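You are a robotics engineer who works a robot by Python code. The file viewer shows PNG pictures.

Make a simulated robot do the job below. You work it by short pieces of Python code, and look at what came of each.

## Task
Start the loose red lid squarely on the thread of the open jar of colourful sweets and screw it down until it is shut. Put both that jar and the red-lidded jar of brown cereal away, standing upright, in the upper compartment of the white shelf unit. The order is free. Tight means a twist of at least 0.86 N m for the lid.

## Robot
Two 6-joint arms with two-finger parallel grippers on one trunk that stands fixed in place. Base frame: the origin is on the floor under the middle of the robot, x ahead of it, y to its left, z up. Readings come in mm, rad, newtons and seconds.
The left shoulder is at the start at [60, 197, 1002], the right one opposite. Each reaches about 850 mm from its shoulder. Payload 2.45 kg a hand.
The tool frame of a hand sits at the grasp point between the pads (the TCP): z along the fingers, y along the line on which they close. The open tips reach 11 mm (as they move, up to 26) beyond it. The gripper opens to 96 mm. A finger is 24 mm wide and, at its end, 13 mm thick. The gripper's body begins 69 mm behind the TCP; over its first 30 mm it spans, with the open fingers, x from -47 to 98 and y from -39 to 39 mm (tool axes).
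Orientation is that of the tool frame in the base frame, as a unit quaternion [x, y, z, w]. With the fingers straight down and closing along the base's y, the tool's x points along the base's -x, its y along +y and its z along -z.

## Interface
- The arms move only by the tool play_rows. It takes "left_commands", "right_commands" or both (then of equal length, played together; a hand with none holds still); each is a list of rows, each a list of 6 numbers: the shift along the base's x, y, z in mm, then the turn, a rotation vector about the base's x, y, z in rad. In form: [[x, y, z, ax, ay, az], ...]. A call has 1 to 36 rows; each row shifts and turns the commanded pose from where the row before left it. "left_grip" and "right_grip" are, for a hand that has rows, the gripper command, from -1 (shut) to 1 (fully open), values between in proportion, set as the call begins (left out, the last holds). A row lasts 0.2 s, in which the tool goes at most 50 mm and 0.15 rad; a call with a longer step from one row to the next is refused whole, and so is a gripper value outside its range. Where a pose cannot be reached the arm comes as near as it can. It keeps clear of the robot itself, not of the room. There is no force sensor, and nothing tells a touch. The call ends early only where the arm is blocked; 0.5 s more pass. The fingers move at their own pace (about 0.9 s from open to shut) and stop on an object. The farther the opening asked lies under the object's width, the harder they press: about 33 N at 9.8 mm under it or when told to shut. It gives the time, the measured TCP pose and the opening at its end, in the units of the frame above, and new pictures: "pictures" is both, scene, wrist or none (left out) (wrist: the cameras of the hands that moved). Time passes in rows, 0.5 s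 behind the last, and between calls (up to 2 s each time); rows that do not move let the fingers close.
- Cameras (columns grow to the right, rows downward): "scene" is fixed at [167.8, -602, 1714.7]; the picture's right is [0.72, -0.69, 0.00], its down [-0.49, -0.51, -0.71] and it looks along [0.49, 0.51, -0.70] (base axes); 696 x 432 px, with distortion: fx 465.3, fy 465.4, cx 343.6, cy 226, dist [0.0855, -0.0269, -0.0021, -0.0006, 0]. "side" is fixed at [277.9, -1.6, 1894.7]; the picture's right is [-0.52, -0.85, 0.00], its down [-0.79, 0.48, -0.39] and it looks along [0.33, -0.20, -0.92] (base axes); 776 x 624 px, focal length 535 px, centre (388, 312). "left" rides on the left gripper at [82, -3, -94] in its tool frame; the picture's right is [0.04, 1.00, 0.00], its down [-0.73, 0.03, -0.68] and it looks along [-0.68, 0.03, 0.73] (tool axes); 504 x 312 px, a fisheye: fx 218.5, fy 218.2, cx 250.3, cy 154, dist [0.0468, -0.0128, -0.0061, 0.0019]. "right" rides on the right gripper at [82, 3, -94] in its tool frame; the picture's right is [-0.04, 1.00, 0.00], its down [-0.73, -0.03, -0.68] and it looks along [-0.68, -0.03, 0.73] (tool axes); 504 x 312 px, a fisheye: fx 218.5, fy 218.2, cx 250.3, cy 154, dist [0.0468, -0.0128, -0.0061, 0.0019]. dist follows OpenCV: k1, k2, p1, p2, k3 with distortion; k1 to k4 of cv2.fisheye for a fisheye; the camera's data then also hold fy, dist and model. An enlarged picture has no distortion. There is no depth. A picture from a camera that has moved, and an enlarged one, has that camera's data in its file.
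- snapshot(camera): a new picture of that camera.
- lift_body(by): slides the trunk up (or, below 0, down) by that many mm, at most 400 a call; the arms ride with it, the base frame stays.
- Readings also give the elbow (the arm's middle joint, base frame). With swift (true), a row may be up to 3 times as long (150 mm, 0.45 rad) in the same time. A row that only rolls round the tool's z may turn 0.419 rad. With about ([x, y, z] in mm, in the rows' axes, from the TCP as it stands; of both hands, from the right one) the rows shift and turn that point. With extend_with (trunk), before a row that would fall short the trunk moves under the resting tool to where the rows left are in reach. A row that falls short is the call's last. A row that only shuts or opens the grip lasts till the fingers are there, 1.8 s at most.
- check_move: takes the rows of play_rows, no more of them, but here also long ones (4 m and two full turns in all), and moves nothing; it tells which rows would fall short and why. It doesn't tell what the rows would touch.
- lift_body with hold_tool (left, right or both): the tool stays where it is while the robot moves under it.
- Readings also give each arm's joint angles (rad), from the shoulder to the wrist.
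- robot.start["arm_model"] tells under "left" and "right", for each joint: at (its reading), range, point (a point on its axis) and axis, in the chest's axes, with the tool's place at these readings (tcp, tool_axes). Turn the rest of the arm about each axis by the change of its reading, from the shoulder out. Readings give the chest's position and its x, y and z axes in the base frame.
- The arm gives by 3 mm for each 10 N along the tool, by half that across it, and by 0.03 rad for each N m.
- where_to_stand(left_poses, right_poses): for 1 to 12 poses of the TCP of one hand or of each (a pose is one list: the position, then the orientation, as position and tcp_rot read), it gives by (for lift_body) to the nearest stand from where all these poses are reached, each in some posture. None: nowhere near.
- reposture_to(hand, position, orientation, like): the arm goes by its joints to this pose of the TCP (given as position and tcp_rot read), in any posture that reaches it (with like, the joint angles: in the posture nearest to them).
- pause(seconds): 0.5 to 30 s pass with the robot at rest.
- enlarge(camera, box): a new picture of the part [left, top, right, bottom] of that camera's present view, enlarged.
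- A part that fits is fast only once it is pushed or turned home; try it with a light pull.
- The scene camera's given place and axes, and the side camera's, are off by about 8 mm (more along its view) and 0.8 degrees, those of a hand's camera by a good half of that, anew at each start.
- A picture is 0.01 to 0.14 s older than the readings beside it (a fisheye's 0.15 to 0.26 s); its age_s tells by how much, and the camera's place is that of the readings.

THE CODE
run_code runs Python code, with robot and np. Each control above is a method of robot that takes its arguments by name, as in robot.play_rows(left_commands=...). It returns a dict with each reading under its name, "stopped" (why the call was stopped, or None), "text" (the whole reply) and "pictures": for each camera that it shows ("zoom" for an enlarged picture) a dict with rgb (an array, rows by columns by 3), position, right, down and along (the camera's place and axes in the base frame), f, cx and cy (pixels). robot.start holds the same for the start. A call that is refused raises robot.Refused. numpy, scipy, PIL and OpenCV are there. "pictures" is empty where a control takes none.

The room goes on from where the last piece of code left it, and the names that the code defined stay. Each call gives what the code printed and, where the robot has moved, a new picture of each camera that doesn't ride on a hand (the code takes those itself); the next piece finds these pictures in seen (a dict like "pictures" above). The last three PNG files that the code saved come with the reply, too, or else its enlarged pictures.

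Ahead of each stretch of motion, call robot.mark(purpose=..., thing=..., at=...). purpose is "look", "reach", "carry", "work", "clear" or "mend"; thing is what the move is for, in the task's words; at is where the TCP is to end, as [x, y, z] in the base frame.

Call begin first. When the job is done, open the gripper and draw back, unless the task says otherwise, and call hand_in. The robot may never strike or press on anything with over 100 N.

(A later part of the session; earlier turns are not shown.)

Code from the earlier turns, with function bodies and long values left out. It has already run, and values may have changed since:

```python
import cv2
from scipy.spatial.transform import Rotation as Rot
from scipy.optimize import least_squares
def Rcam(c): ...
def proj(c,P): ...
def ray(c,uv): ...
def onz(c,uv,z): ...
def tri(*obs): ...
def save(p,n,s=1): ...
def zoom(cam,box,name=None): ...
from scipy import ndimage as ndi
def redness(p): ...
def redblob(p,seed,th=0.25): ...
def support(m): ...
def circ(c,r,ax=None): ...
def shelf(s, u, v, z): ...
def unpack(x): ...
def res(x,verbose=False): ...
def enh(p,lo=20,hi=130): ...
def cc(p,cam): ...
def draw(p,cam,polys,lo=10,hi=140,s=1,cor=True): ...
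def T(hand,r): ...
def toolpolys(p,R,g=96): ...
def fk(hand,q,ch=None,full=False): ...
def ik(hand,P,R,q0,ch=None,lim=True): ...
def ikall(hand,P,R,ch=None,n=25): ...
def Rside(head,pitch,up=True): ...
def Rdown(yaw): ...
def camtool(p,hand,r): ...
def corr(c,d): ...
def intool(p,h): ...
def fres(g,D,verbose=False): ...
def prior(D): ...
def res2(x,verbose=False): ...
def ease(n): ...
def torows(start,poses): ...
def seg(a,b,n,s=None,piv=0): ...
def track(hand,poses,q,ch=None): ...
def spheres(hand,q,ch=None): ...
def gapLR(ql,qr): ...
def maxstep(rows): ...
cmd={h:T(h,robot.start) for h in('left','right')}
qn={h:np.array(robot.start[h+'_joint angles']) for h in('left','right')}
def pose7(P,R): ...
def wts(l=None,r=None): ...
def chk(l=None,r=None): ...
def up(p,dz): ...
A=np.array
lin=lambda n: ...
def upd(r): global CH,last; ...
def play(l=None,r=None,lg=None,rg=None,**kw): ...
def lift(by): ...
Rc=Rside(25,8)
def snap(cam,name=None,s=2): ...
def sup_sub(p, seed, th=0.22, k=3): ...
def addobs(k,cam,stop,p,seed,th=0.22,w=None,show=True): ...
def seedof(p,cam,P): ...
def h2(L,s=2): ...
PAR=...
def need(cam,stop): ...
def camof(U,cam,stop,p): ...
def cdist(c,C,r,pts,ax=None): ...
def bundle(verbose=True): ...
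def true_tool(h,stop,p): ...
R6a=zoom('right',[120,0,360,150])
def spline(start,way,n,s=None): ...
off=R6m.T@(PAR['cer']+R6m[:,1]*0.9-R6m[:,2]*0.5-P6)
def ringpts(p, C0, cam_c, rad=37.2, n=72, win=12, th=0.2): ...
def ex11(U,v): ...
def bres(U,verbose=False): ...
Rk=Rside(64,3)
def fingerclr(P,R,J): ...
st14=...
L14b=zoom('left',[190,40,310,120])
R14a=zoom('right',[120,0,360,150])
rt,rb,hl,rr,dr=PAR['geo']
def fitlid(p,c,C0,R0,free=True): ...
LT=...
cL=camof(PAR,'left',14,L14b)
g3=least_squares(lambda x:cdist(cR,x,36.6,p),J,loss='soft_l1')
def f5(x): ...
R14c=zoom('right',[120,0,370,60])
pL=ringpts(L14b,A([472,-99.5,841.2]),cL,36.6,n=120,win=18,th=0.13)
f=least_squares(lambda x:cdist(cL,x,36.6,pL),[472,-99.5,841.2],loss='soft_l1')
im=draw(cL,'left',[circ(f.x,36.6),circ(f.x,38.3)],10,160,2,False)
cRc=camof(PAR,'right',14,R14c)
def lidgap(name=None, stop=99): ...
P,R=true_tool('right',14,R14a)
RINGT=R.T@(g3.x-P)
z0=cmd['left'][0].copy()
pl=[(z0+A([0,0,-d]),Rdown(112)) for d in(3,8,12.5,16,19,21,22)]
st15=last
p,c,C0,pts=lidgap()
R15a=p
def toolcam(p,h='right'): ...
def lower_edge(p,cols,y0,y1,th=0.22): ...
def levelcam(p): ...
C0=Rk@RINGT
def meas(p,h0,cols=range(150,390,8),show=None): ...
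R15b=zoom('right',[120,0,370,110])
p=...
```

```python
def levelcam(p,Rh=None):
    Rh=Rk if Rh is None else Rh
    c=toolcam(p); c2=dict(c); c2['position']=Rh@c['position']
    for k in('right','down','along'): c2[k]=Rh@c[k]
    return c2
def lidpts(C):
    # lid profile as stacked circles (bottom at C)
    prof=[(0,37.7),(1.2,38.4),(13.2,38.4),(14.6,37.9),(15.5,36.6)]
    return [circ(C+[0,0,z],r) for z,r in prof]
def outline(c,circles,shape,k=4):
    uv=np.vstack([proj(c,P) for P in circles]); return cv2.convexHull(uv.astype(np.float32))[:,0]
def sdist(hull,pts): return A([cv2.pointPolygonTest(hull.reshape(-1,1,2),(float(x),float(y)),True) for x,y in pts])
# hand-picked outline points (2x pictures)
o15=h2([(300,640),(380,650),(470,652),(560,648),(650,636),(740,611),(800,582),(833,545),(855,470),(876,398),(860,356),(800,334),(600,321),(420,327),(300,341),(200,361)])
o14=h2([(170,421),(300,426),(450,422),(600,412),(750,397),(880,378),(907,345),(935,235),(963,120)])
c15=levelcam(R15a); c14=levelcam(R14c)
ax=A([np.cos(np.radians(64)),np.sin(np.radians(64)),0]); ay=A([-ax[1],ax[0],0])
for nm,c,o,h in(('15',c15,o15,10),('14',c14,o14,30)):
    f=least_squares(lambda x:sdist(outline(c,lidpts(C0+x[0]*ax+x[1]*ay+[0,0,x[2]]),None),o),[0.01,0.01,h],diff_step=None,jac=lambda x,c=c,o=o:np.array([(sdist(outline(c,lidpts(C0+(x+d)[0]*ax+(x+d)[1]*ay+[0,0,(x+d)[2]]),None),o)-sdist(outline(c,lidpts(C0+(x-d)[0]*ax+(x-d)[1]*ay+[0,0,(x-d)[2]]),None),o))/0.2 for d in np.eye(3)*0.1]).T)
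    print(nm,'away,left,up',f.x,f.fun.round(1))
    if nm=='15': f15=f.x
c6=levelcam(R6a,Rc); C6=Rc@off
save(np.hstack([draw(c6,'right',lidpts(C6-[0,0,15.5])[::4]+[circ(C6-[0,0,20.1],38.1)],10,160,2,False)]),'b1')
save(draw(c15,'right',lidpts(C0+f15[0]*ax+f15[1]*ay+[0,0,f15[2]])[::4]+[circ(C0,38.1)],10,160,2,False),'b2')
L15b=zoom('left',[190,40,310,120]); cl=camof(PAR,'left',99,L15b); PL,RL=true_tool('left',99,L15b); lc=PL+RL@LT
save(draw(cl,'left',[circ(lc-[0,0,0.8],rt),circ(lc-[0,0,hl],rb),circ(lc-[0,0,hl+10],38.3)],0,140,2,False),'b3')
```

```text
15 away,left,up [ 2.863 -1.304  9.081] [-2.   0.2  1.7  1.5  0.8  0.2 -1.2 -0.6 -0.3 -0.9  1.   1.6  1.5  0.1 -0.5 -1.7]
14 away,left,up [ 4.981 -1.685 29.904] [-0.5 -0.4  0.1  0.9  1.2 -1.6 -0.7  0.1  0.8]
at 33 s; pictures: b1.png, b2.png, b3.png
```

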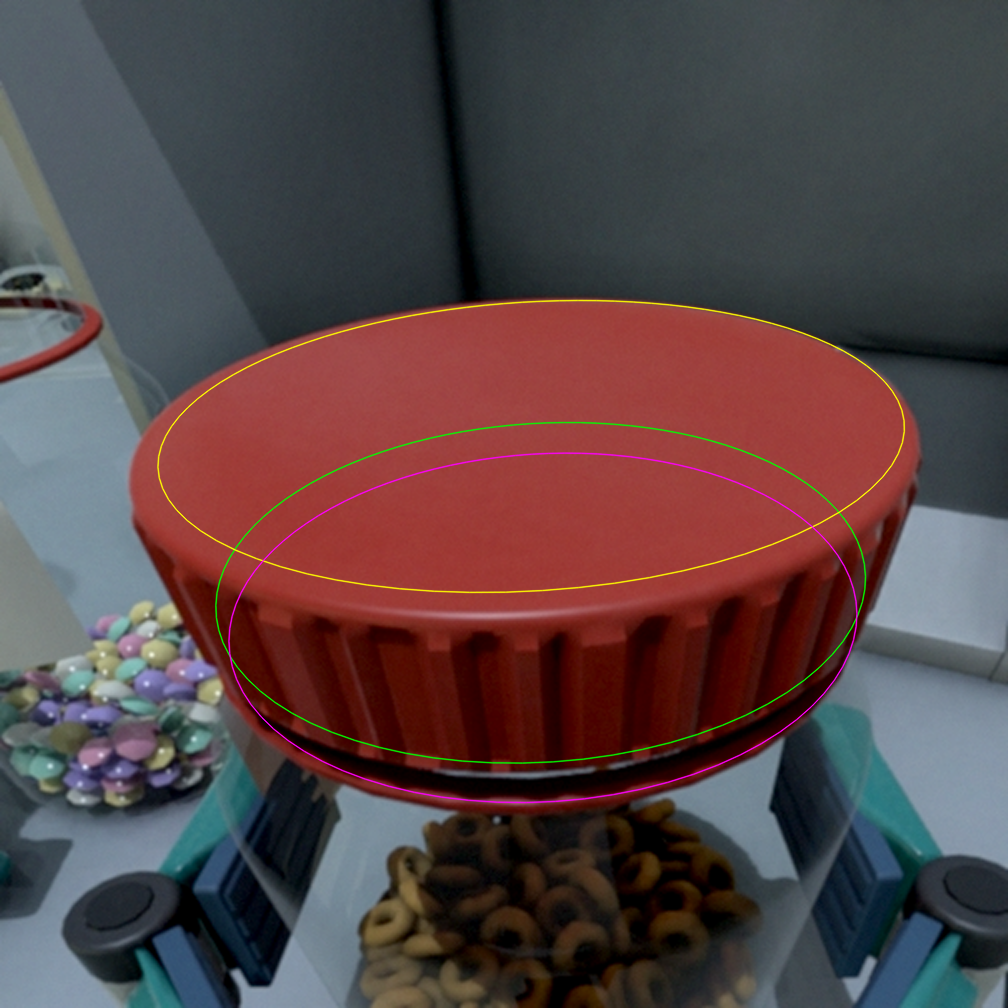

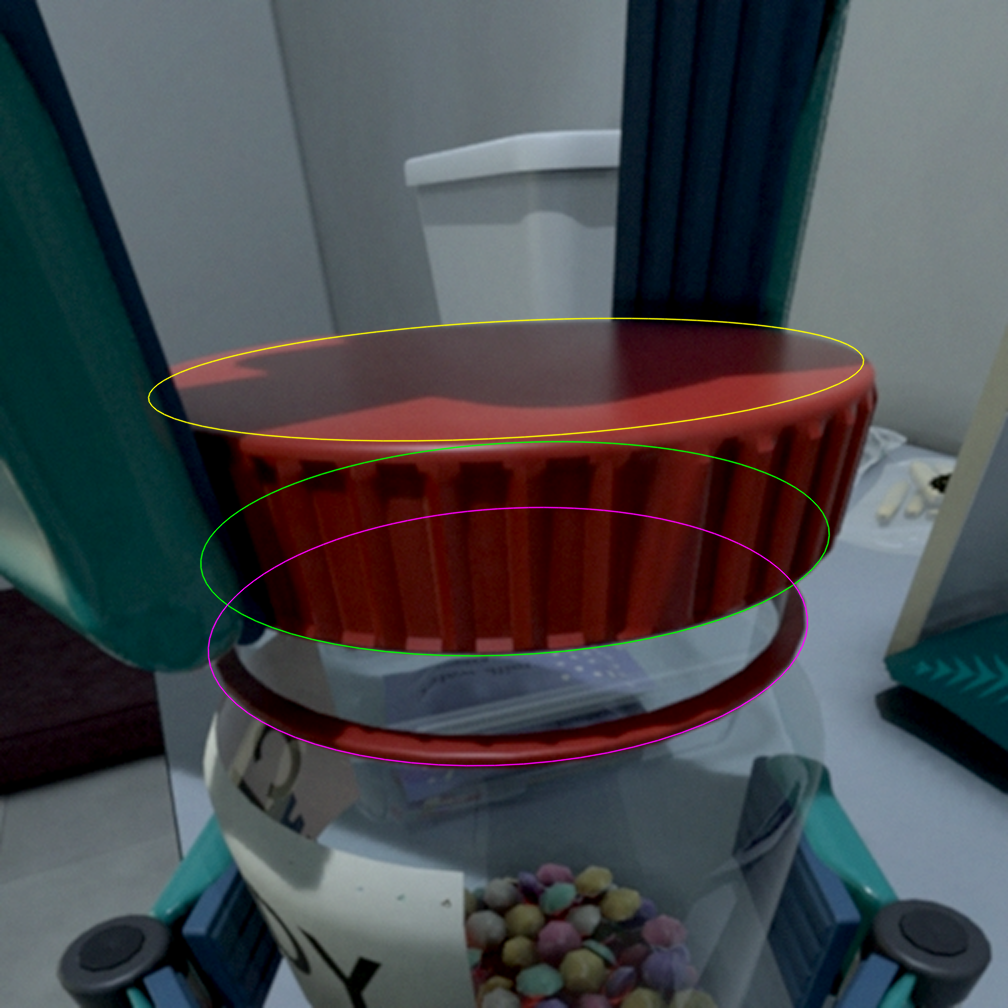

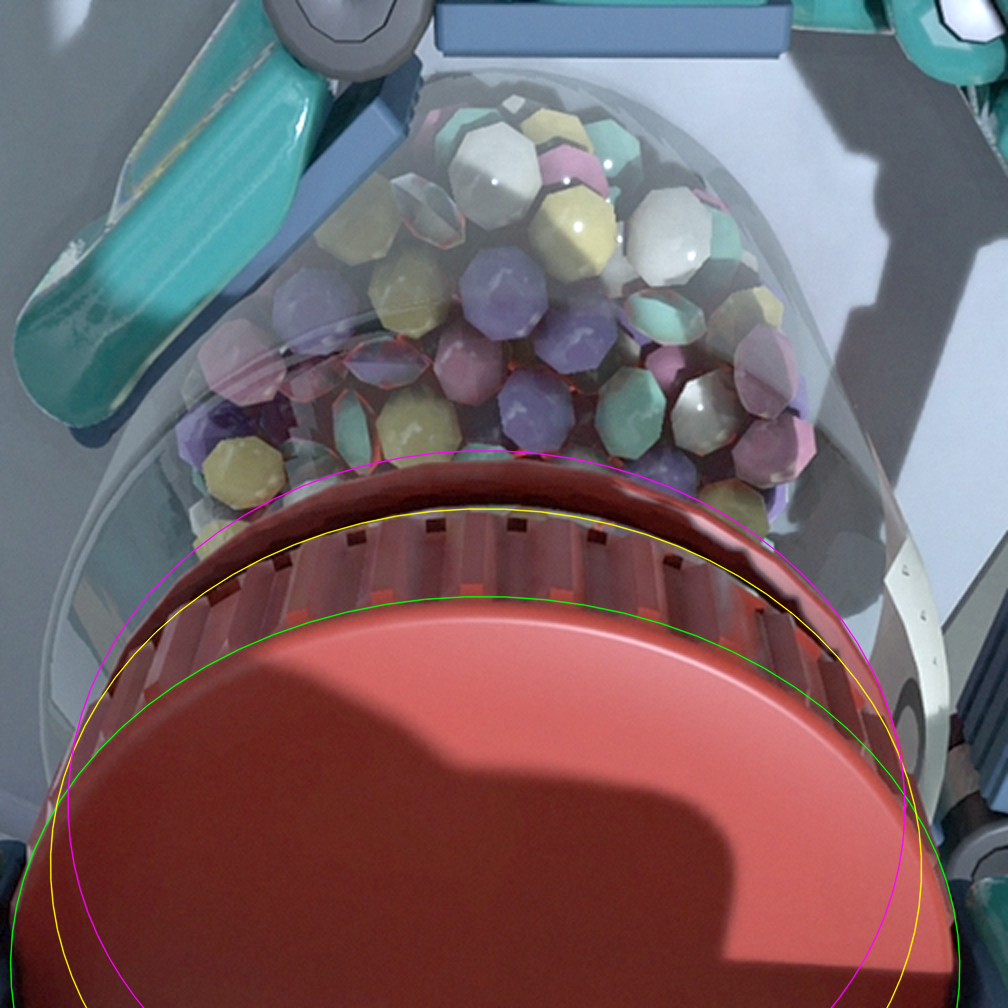

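```python
BG0=zoom('right',[350,10,490,170]); LB0=zoom('right',[140,95,260,230]); 
yawL=112.0; zL=cmd['left'][0].copy()
def screw(deg,dz,n=None,prof=None):
    global yawL
    n=n or int(np.ceil(abs(np.radians(deg))/0.14))
    s=lin(n) if prof is None else prof
    P0=cmd['left'][0].copy(); pl=[(P0+A([0,0,-dz*t]),Rdown(yawL-deg*t)) for t in s]
    t=chk(l=pl)
    if not t.startswith('every'): print(t); return None
    o=play(l=pl); yawL-=deg; return o
def twist(ref,box,cam='right',mask=None):
    # turn of the camera about the vertical, from the far background
    p=zoom(cam,box); g0=cv2.cvtColor(enh(ref,10,170),cv2.COLOR_RGB2GRAY); g1=cv2.cvtColor(enh(p,10,170),cv2.COLOR_RGB2GRAY)
    f0=cv2.goodFeaturesToTrack(g0,80,0.03,8); f1,st,er=cv2.calcOpticalFlowPyrLK(g0,g1,f0,None,winSize=(25,25),maxLevel=3)
    c=levelcam(ref); out=[]
    for a,b,k in zip(f0[:,0],f1[:,0],st[:,0]):
        if k:
            d0=ray(c,a)[1]; d1=ray(c,b)[1]; out.append((np.arctan2(d0[1],d0[0])-np.arctan2(d1[1],d1[0]),np.arcsin(d1[2])-np.arcsin(d0[2])))
    out=A(out); return np.median(out,0),np.median(np.abs(out-np.median(out,0)),0),p
def status(h0=9,name='b1'):
    p=zoom('right',[120,0,370,110])
    try: g=meas(p,h0)
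    except Exception as e: print('meas failed',e)
    m,sd,_=twist(BG0,[350,10,490,170]); print('right hand yaw, pitch (mrad)',(m*1000).round(1),(sd*1000).round(1))
    m,sd,_=twist(LB0,[140,95,260,230]); print('label shift (mrad)',(m*1000).round(1),(sd*1000).round(1))
    pl=zoom('left',[175,45,320,190])
    save(np.hstack([enh(p,10,160),enh(pl,10,160)]),name,1.5); return p,pl
robot.mark(purpose='work',thing='red lid, screwed clockwise onto the sweets jar',at=[472,-100,864])
o=screw(100,1.5); S1=status()
```

```text
t 36.1 stopped None chest [  0.2   1.  950.3]
left [473.2 -99.6 869.2] err [ 3.  -0.3  3.7] rot err [-7. -9.  1.] gap 76.9 q [-0.672  0.881  0.     1.381 -0.304  1.108  1.047]
right [ 470.1 -100.1  793.9] err [-3.3 -0.3  1.9] rot err [ 1. -2.  4.] gap 88.4 q [ 0.435  0.901  0.     2.15   1.585  1.203 -0.066]
ring low -0.16 (0.90)  lid low 7.12 (3.29)  gap 6.48  roll -0.003
right hand yaw, pitch (mrad) [ 5.3 -1.8] [7.3 2.2]
label shift (mrad) [-1.5  0.2] [1.6 0.3]
at 36 s; pictures: scene, side, b1.png
```

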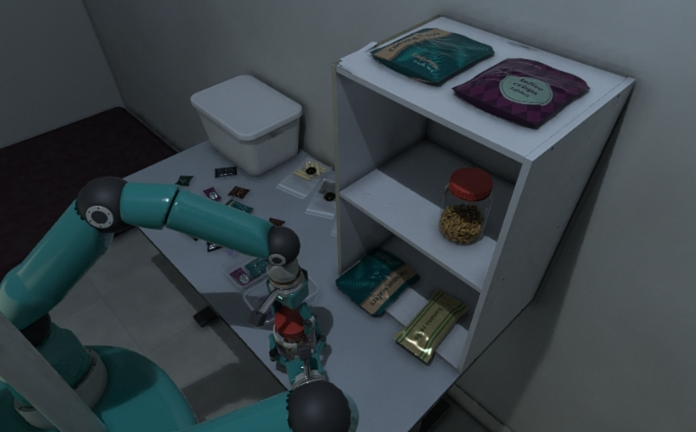

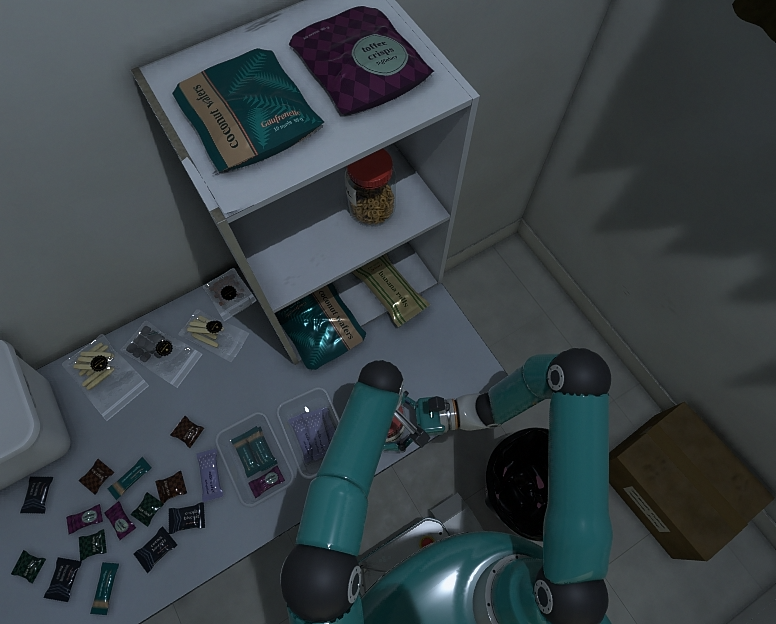

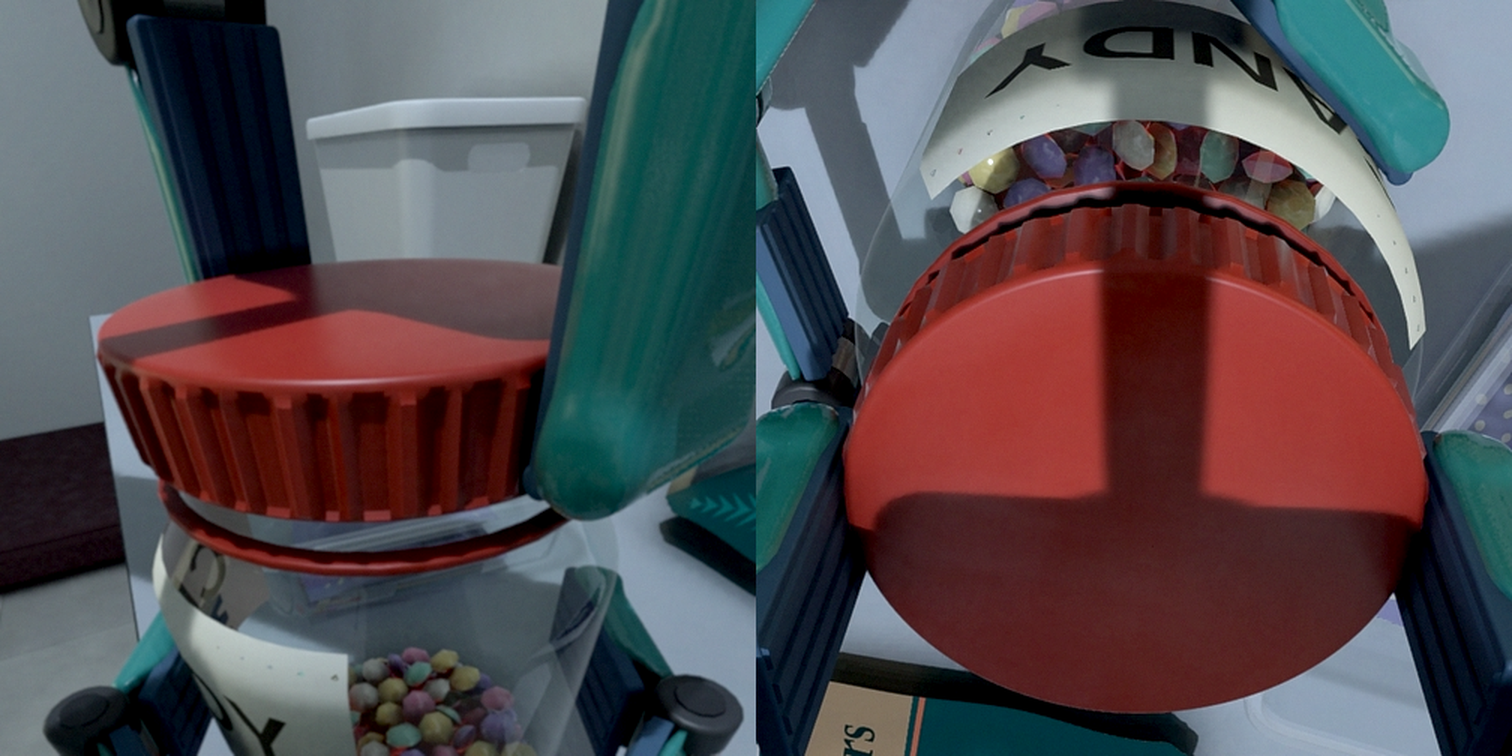

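```python
def edgepts(p,c,circles,sel,win=10,th=0.25):
    # silhouette points of a red body near a predicted hull, along its normals
    rn=redness(p); H=outline(c,circles,None); H=np.vstack([H,H[:1]]); d=np.r_[0,np.cumsum(np.linalg.norm(np.diff(H,axis=0),axis=1))]
    u=np.arange(0,d[-1],8); Q=np.c_[np.interp(u,d,H[:,0]),np.interp(u,d,H[:,1])]; ctr=Q.mean(0); out=[]
    for i,q in enumerate(Q):
        if not sel(q): continue
        tg=Q[(i+1)%len(Q)]-Q[i-1]; nr=A([tg[1],-tg[0]])/np.linalg.norm(tg); nr*=np.sign(nr@(q-ctr))
        k=np.arange(-win,win+.01,0.25); pts=q+k[:,None]*nr; v=ndi.map_coordinates(rn,[pts[:,1],pts[:,0]],order=1)>th
        e=np.nonzero(np.diff(v.astype(int))==-1)[0]
        if len(e): j=e[np.argmin(np.abs(k[e]))]; out.append(pts[j]+0.125*nr)
    return A(out)
def numjac(f,h=0.1): return lambda x:np.array([(f(x+d)-f(x-d))/(2*h) for d in np.eye(len(x))*h]).T
def ringc(C): return [circ(C+[0,0,1.5*np.sin(a)],36.6+1.6*np.cos(a)) for a in np.radians([-90,-60,-30,0,30,60,90])]
def fitbody(p,c,model,C,sel,win=10,th=0.25,free=(0,1,2),axes=np.eye(3)):
    for it in range(3):
        pts=edgepts(p,c,model(C),sel,win if it==0 else 5,th); B=axes[list(free)]
        f=lambda x:sdist(outline(c,model(C+x@B),None),pts)
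        s_=least_squares(f,np.zeros(len(free)),jac=numjac(f),loss='soft_l1'); C=C+s_.x@B
    return C,np.median(np.abs(s_.fun)),pts
# reference: shut cereal jar
Cl,e,pts=fitbody(R6a,c6,lidpts,C6-[0,0,15.5],lambda q:q[1]<270 or (q[1]>372 and abs(q[0]-265)<45)); print('cereal lid',Cl,e,len(pts))
Cr,e,pts2=fitbody(R6a,c6,ringc,Cl-[0,0,4.6],lambda q:q[1]>360,free=(2,)); print('cereal ring',Cr,e,'gap',Cl[2]-Cr[2])
AX=A([ax,ay,[0,0,1]])
Cr14,e,_=fitbody(R14a,levelcam(R14a),ringc,C0,lambda q:True,th=0.2); print('candy ring',Cr14-C0,e)
def lidstate(p,h0,sel,name=None):
    c=levelcam(p)
    Cr,e1,p1=fitbody(p,c,ringc,Cr14,lambda q:q[1]>345,free=(2,),axes=AX)
    Cl,e2,p2=fitbody(p,c,lidpts,Cr+[0,0,h0],sel,axes=AX)
    print('away,left,up',AX@(Cl-Cr),'ring dz %.2f'%(Cr-Cr14)[2],e1,e2)
    if name:
        im=draw(c,'right',lidpts(Cl)[::4]+[circ(Cr,38.2)],10,160,2,False)
        for q in np.vstack([p1,p2]): cv2.circle(im,tuple((q*2+.5).astype(int)),2,(255,255,255),-1)
        save(im,name)
lidstate(R15a,9.5,lambda q:q[0]>140 and not(q[1]<200 and 150<q[0]<400),'b1')
lidstate(S1[0],6.5,lambda q:q[0]<340 and not(q[1]<200 and q[0]>125),'b2')
```

```text
cereal lid [-4.126 -2.013 49.68 ] 0.6199029664843697 79
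cereal ring [-4.126 -2.013 45.433] 0.8390358425850363 gap 4.247423585622933
candy ring [ 0.715  1.782 -0.937] 0.41139749747638876
away,left,up [ 0.819 -1.235 10.168] ring dz 0.14 0.1261197880999974 0.3847780367473388
away,left,up [-0.604  0.038  7.084] ring dz 0.07 0.14348495985024068 0.17081145276539655
at 36 s; pictures: b1.png, b2.png
```

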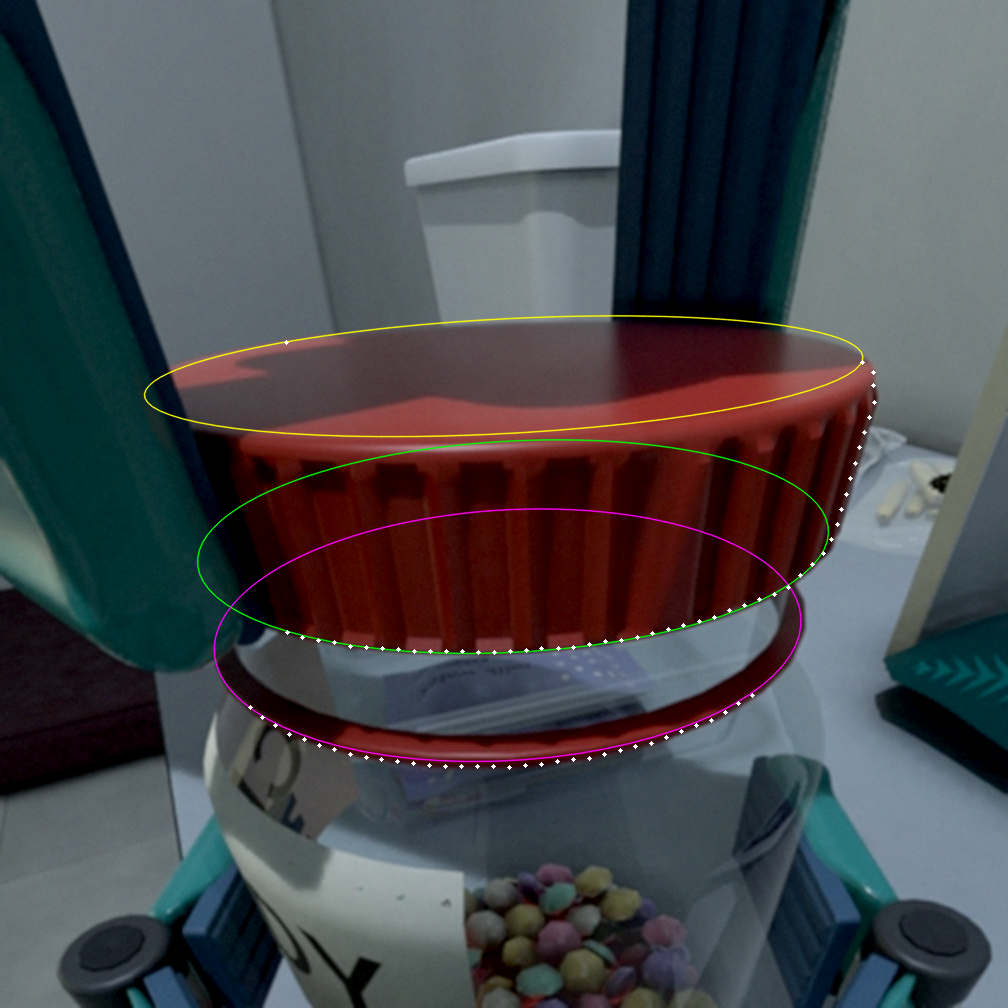

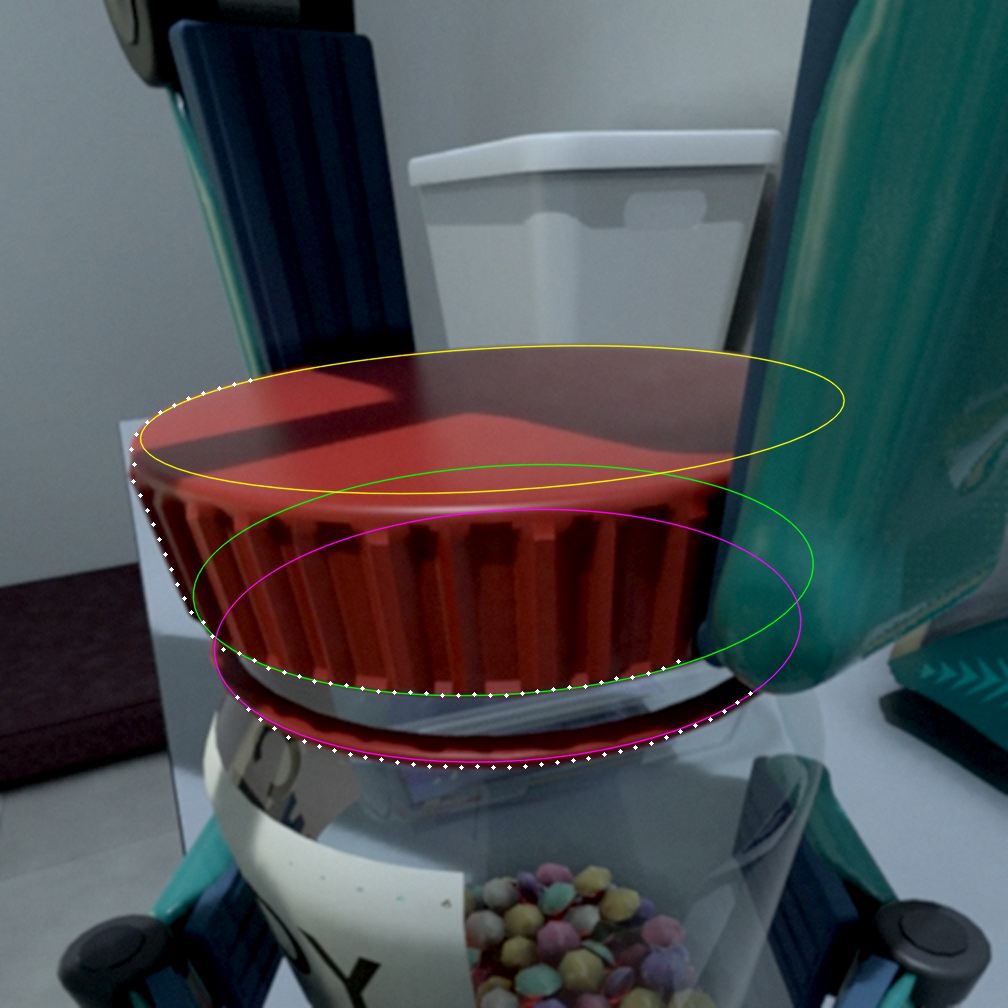

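```python
ECC=A([1.3,0.1,0]); CEN=cmd['left'][0]+cmd['left'][1]@ECC+A([0.6,-1.2,0])
def screw(deg,dz,n=None,prof=None,**kw):
    global yawL
    n=n or int(np.ceil(abs(np.radians(deg))/0.145))
    s=lin(n) if prof is None else prof
    pl=[(CEN+A([0,0,-dz*t])-Rdown(yawL-deg*t)@ECC,Rdown(yawL-deg*t)) for t in s]
    t=chk(l=pl)
    if not t.startswith('every'): print(t); return None
    o=play(l=pl,**kw); yawL-=deg; CEN[2]-=dz; return o
o=screw(110,1.3); S2=status(6)
```

```text
t 39.2 stopped None chest [ -0.    1.1 950.4]
left [ 470.1 -101.7  866.5] err [0.9 0.2 2.3] rot err [-5.  9. -3.] gap 76.9 q [-0.674  0.897  0.     1.36  -0.291  1.129 -0.881]
right [470.6 -99.8 793.2] err [-2.8  0.   1.2] rot err [-4.  3.  4.] gap 88.4 q [ 0.431  0.899  0.     2.149  1.588  1.196 -0.059]
ring low -0.18 (0.82)  lid low 5.94 (0.70)  gap 5.32  roll -0.006
right hand yaw, pitch (mrad) [ 6.4 -3.1] [7.1 3. ]
label shift (mrad) [-0.9  0.4] [0.9 0.4]
at 39 s; pictures: scene, side, b1.png
```

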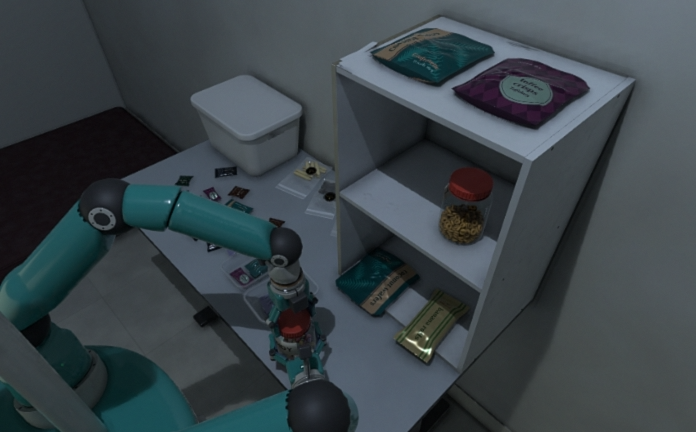

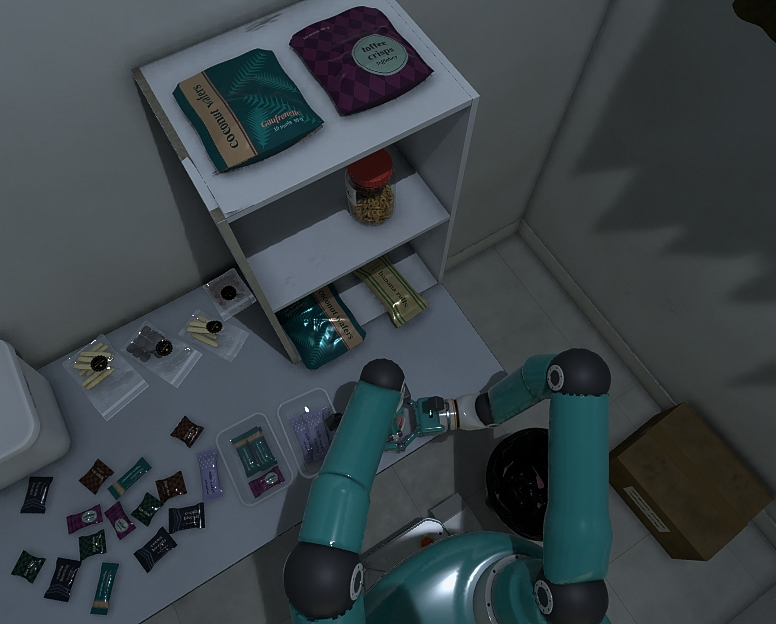

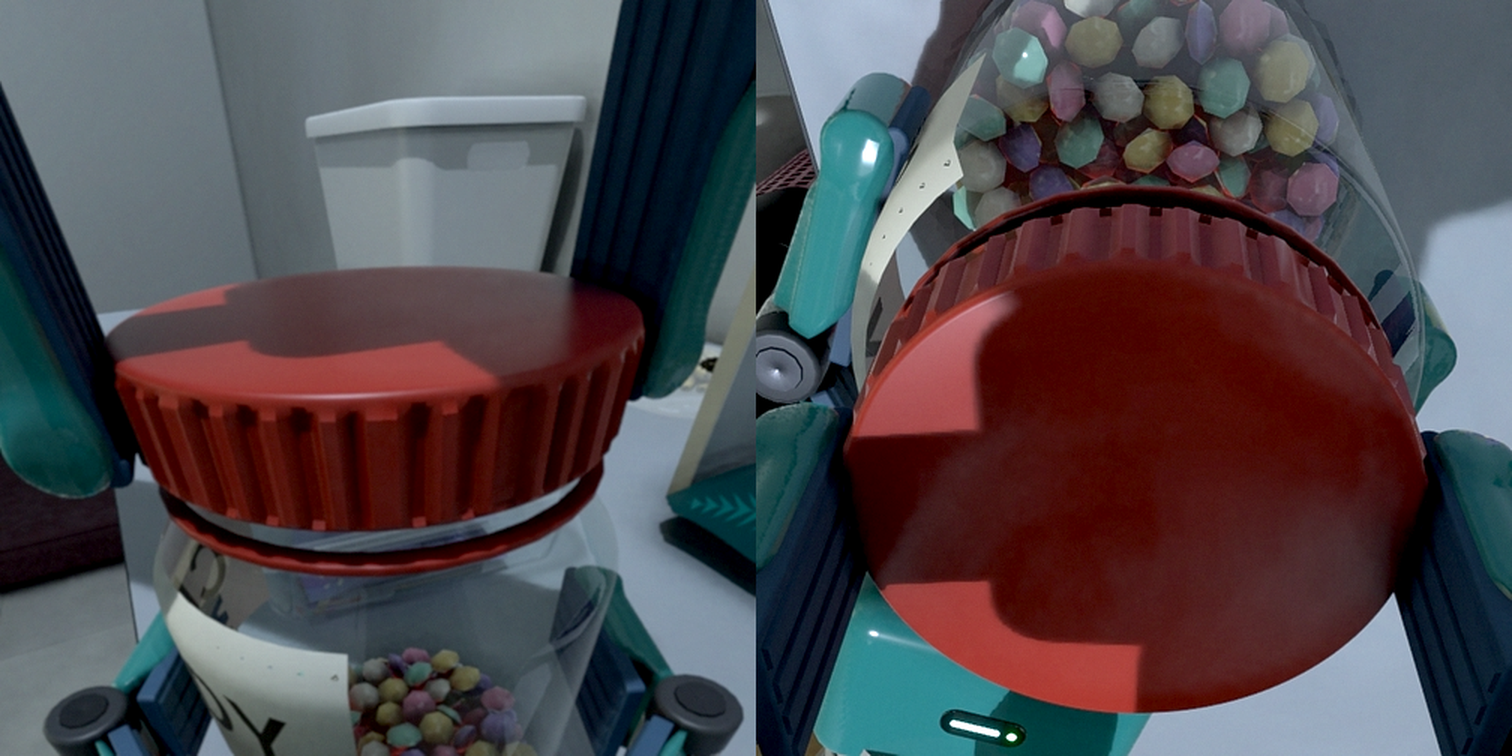

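```python
lidstate(S2[0],5.9,lambda q:(q[1]>310 and 130<q[0]<385) or (q[1]<200 and 110<q[0]<200))
BOXF=[45,40,135,130]; BOXW=[215,0,310,22]
BG1=zoom('right',BOXF); LG=zoom('left',[200,60,300,110])
def status(h0=9,name='b1'):
    p=zoom('right',[120,0,370,110])
    try: g=meas(p,h0)
    except Exception as e: print('meas failed',e)
    m,sd,_=twist(BG1,BOXF); print('right hand yaw, pitch (mrad)',(m*1000).round(1),(sd*1000).round(1))
    m,sd,_=twist(LB0,[140,95,260,230]); print('label shift (mrad)',(m*1000).round(1),(sd*1000).round(1))
    pl=zoom('left',[175,45,320,190])
    save(np.hstack([enh(p,10,160),enh(pl,10,160)]),name,1.5); return p,pl
save(enh(BG1,0,120),'b2')
o=screw(113,1.2); S3=status(4.8)
```

```text
away,left,up [-0.499  0.225  5.841] ring dz 0.01 0.1330330504710714 0.12872496692845853
t 42.4 stopped None chest [ -0.    1.3 950.4]
left [469.2 -99.2 866.2] err [0.8 0.7 3.2] rot err [ 1. -2. 32.] gap 76.9 q [-0.674  0.885  0.     1.386 -0.305  1.112 -2.806]
right [471.1 -99.8 793.8] err [-2.3  0.   1.8] rot err [ -7.   4. -32.] gap 88.4 q [ 0.431  0.897  0.     2.173  1.634  1.197 -0.096]
ring low 0.07 (0.80)  lid low 4.99 (0.23)  gap 4.12  roll 0.005
right hand yaw, pitch (mrad) [-27.8  -3.8] [1.  0.4]
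label shift (mrad) [-1.5  0.4] [3.7 0.9]
at 42 s; pictures: scene, side, b2.png, b1.png
```

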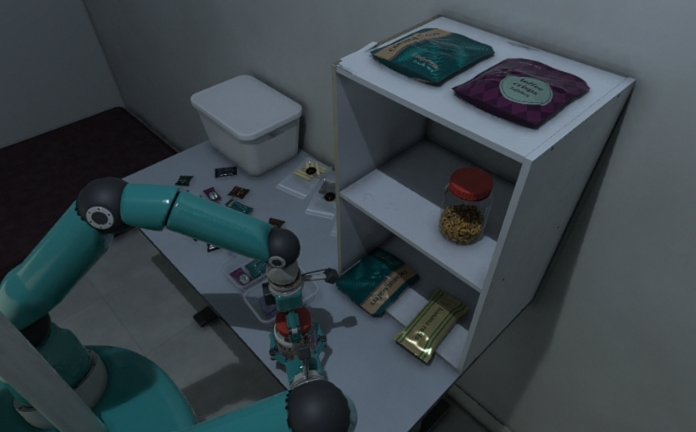

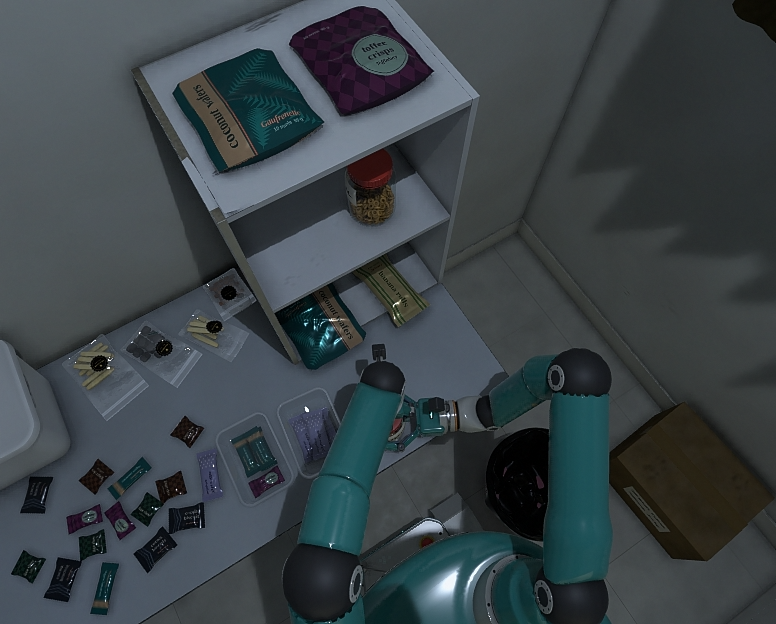

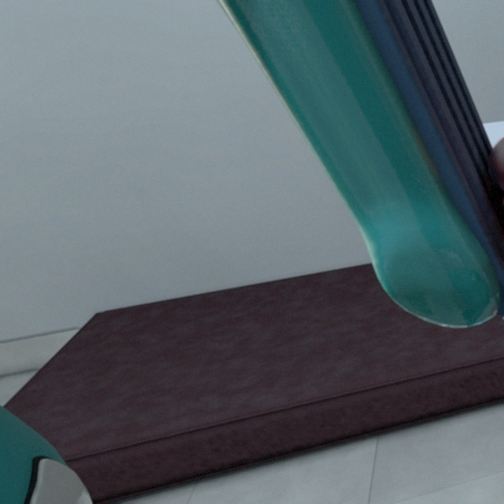

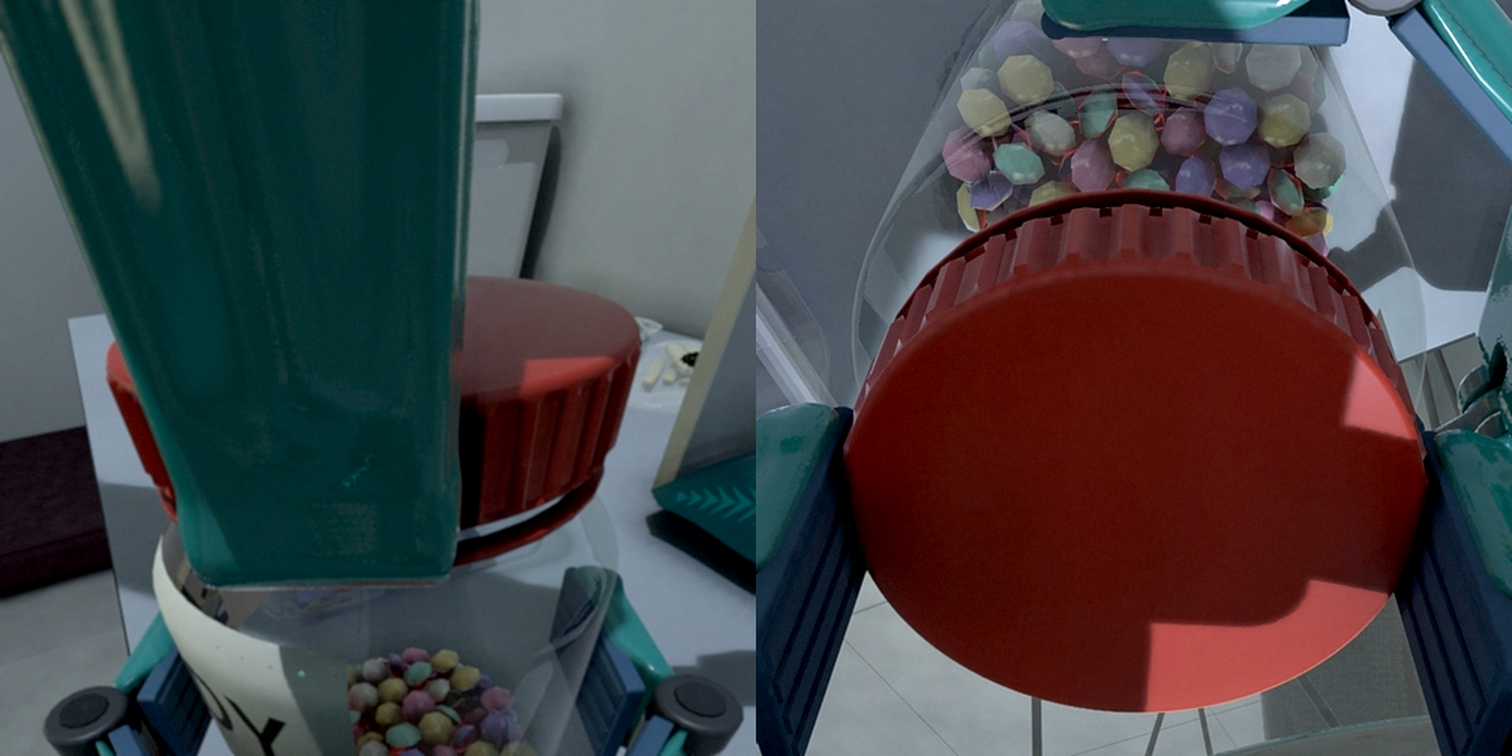

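```python
o=screw(5,0.05,n=3); S4=status(4.8)
def ribshift(a,b):
    # slip of the lid in the left fingers, from its ribs
    g0=a['rgb'][120:200,170:340].astype(float).mean(2); g1=b['rgb'][120:200,170:340].astype(float).mean(2)
    return cv2.phaseCorrelate(g0[18:50],g1[18:50])
print(ribshift(S2[1],S3[1]),ribshift(S3[1],S4[1]))
```

```text
t 43.3 stopped None chest [ -0.1   1.1 950.4]
left [469.3 -99.5 866.1] err [0.8 0.3 3.1] rot err [ 3. -3. 44.] gap 76.9 q [-0.675  0.887  0.     1.386 -0.309  1.114 -2.882]
right [ 471.1 -100.1  793.7] err [-2.3 -0.3  1.7] rot err [ -2.   4. -37.] gap 88.4 q [ 0.433  0.899  0.     2.176  1.642  1.203 -0.101]
ring low 0.16 (0.89)  lid low 5.06 (3.51)  gap 4.10  roll 0.027
right hand yaw, pitch (mrad) [-37.7  -2.4] [1.2 0.5]
label shift (mrad) [-1.2 -0.1] [3.8 1.6]
((0.12887332210542013, 0.028671100590701215), 0.8598348207985004) ((-0.14091066611781855, 0.09633441609636328), 0.8947308250652717)
at 43 s; pictures: scene, side, b1.png
```

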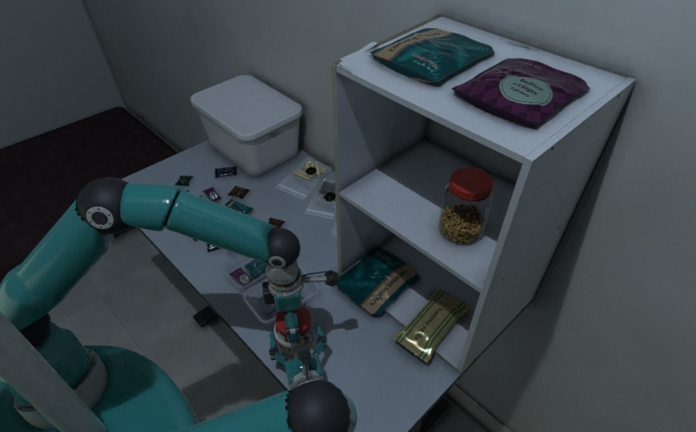

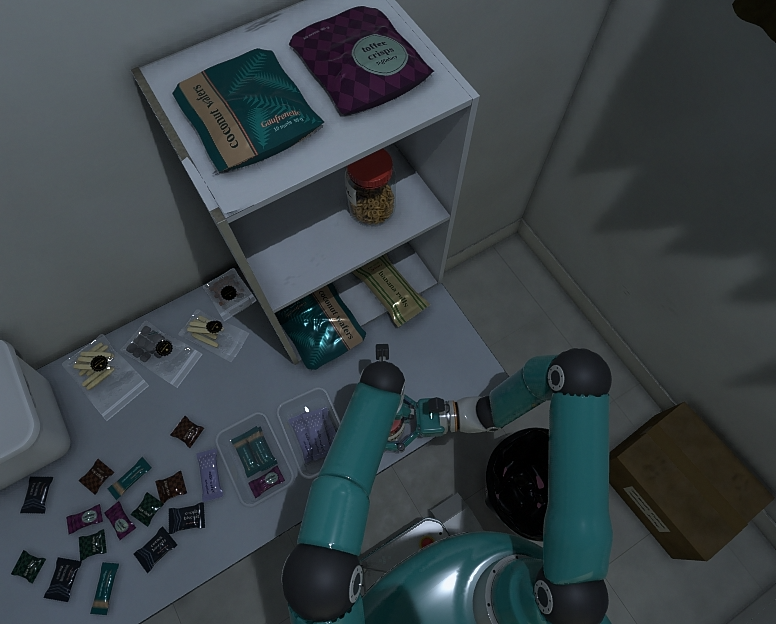

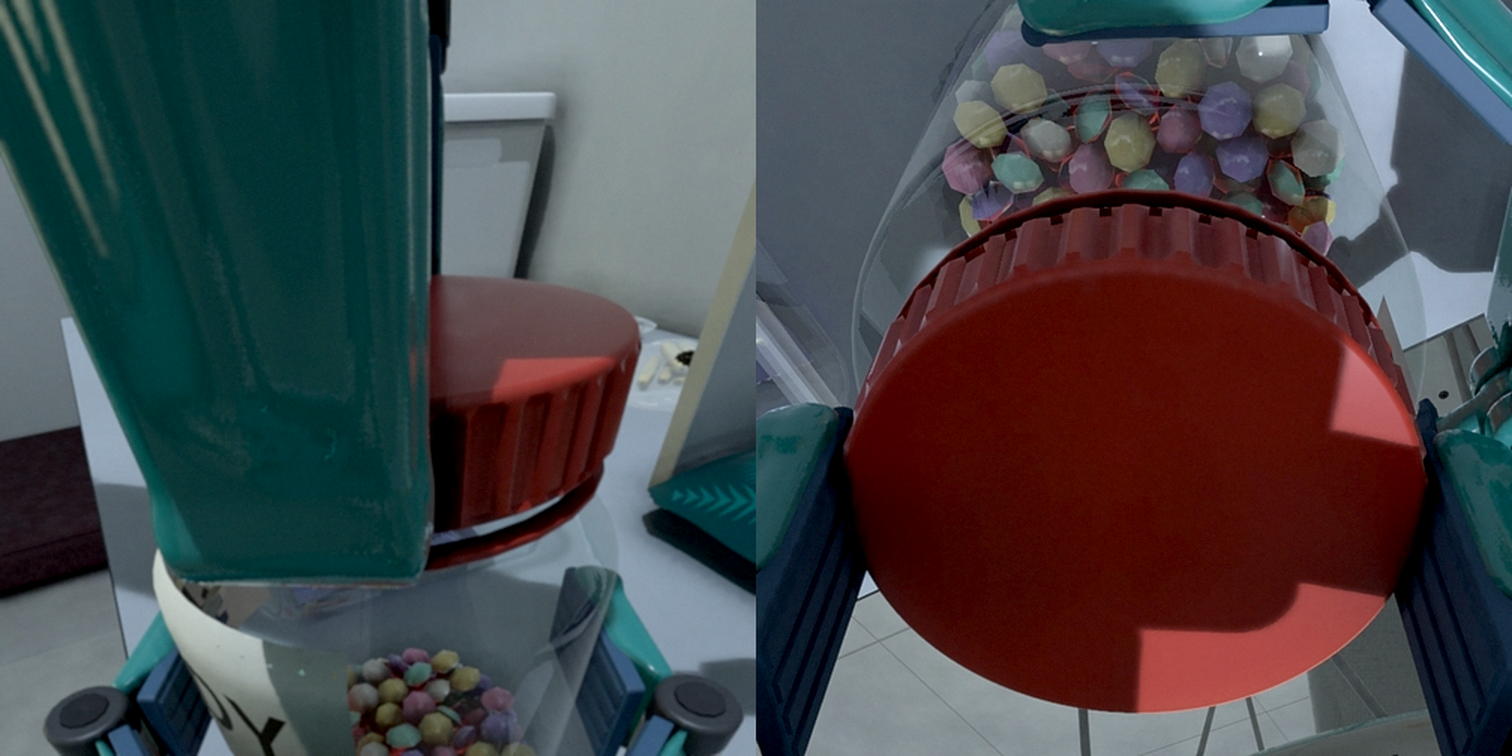

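```python
P0=cmd['left'][0].copy()
pl=[(P0+[0,0,6],Rdown(yawL+2)),(P0+[-1,1,22],Rdown(yawL+4)),(P0+[-3,3,45],Rdown(yawL+8))]
n=9; v=np.minimum(1,np.minimum(0.8+0.1*np.arange(n),(n-np.arange(n)-0.4)/3)); s=np.cumsum(v)/v.sum()
pl+=spline(pl[-1],[(A([448,-50,975.]),Rdown(yawL+30)),(A([415,120,1030.]),Rdown(yawL+68))],n,s)
QL=track('left',pl,qn['left'])
for (P,R),q in zip(pl,QL): print(P.round(),q.round(2),gapLR(q,qn['right'])[0].round())
t=chk(l=pl); print(maxstep(torows(cmd['left'],pl)),t)
if t.startswith('every') and maxstep(torows(cmd['left'],pl))[1]<0.15:
    robot.mark(purpose='clear',thing='red lid of the sweets jar',at=[415,120,1030])
    o=play(l=[cmd['left']],lg=0.85)
    if o['left_finger_gap']>84:
        o=play(l=pl)
        p=zoom('right',[120,0,370,110]); S5=p
        lidstate(p,4.6,lambda q:(q[1]>310 and 150<q[0]<370) or (q[1]<300),'b1')
        m,sd,_=twist(BG1,BOXF); print('right hand yaw, pitch (mrad)',(m*1000).round(1))
```

```text
[ 469. -100.  869.] [-0.67  0.89  0.    1.38 -0.3   1.12 -2.89  0.  ] -5.0
[468. -99. 885.] [-0.68  0.87  0.    1.36 -0.29  1.16 -2.87  0.  ] -1.0
[466. -97. 908.] [-0.69  0.84  0.    1.33 -0.28  1.22 -2.8   0.  ] 3.0
[460. -83. 932.] [-0.69  0.78  0.    1.35 -0.28  1.26 -2.69  0.  ] 24.0
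[453. -66. 958.] [-0.69  0.71  0.    1.37 -0.28  1.3  -2.56  0.  ] 52.0
[446. -43. 981.] [-0.68  0.63  0.    1.41 -0.28  1.34 -2.43  0.  ] 84.0
[439. -14. 999.] [-0.65  0.55  0.    1.46 -0.28  1.36 -2.33  0.  ] 117.0
[ 432.   20. 1011.] [-0.62  0.46  0.    1.52 -0.29  1.38 -2.23  0.  ] 151.0
[ 426.   57. 1020.] [-0.56  0.38  0.    1.58 -0.3   1.39 -2.15  0.  ] 188.0
[ 420.   91. 1026.] [-0.51  0.3   0.    1.63 -0.31  1.39 -2.09  0.  ] 222.0
[ 416.  112. 1029.] [-0.47  0.26  0.    1.65 -0.31  1.4  -2.05  0.  ] 236.0
[ 415.  120. 1030.] [-0.46  0.25  0.    1.66 -0.32  1.4  -2.04  0.  ] 241.0
(np.float64(38.600032782439285), np.float64(0.1524925044438132)) every row is in reach
at 43 s; pictures: scene, side
```

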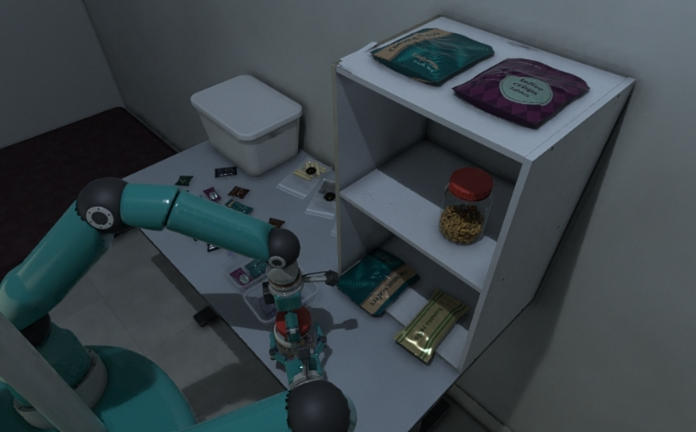

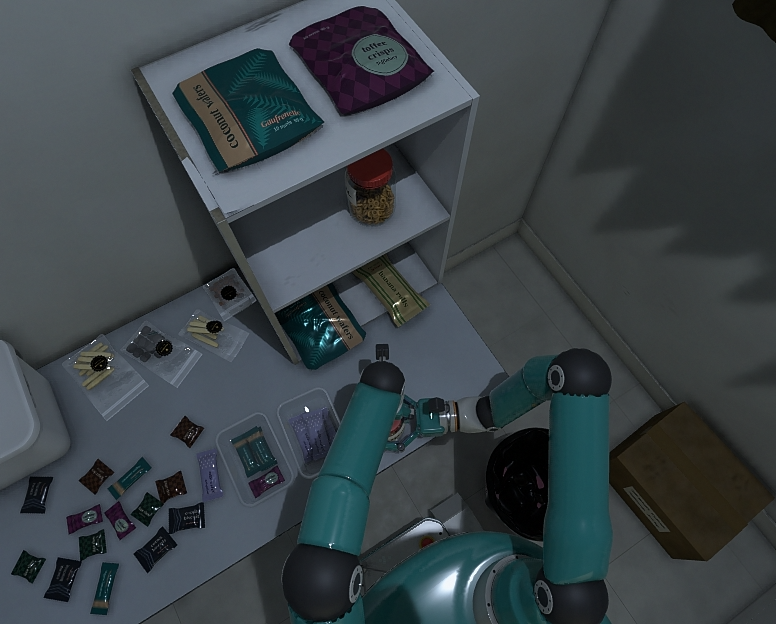

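```python
pl=pl[:3]+spline(pl[2],[(A([448,-50,975.]),Rdown(yawL+25)),(A([415,120,1030.]),Rdown(yawL+55))],n,s)
t=chk(l=pl); print(maxstep(torows(cmd['left'],pl)),t)
if t.startswith('every') and maxstep(torows(cmd['left'],pl))[1]<0.15:
    robot.mark(purpose='clear',thing='red lid of the sweets jar',at=[415,120,1030])
    o=play(l=[cmd['left']],lg=0.85)
    if o['left_finger_gap']>84:
        o=play(l=pl)
        p=zoom('right',[120,0,370,110]); S5=p
        lidstate(p,4.6,lambda q:(q[1]>310 and 150<q[0]<370) or (q[1]<300),'b1')
        m,sd,_=twist(BG1,BOXF); print('right hand yaw, pitch (mrad)',(m*1000).round(1))
```

```text
(np.float64(38.36109653335872), np.float64(0.11881560217374293)) every row is in reach
t 44.3 stopped None chest [  0.1   1.1 950.4]
left [469.1 -99.3 865.7] err [0.6 0.5 2.8] rot err [ 1.  2. -2.] gap 88.6 q [-0.674  0.887  0.     1.384 -0.304  1.115 -2.93 ]
right [ 471.8 -101.2  792.6] err [-1.6 -1.4  0.6] rot err [-0.  3.  6.] gap 88.4 q [ 0.436  0.902  0.     2.142  1.58   1.203 -0.052]
t 47.1 stopped None chest [ -0.1   1.2 950.3]
left [ 415.3  120.9 1034.1] err [0.3 0.9 4.1] rot err [-5.  3. -4.] gap 88.6 q [-0.459  0.244  0.     1.648 -0.312  1.419 -2.279]
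right [ 471.8 -101.2  792.6] err [-1.6 -1.4  0.6] rot err [1. 3. 5.] gap 88.4 q [ 0.436  0.902  0.     2.143  1.583  1.203 -0.056]
away,left,up [-0.623 -0.223  4.492] ring dz 0.32 0.35622011439159634 0.6373972416325426
right hand yaw, pitch (mrad) [ 0.8 -5.5]
at 47 s; pictures: scene, side, b1.png
```

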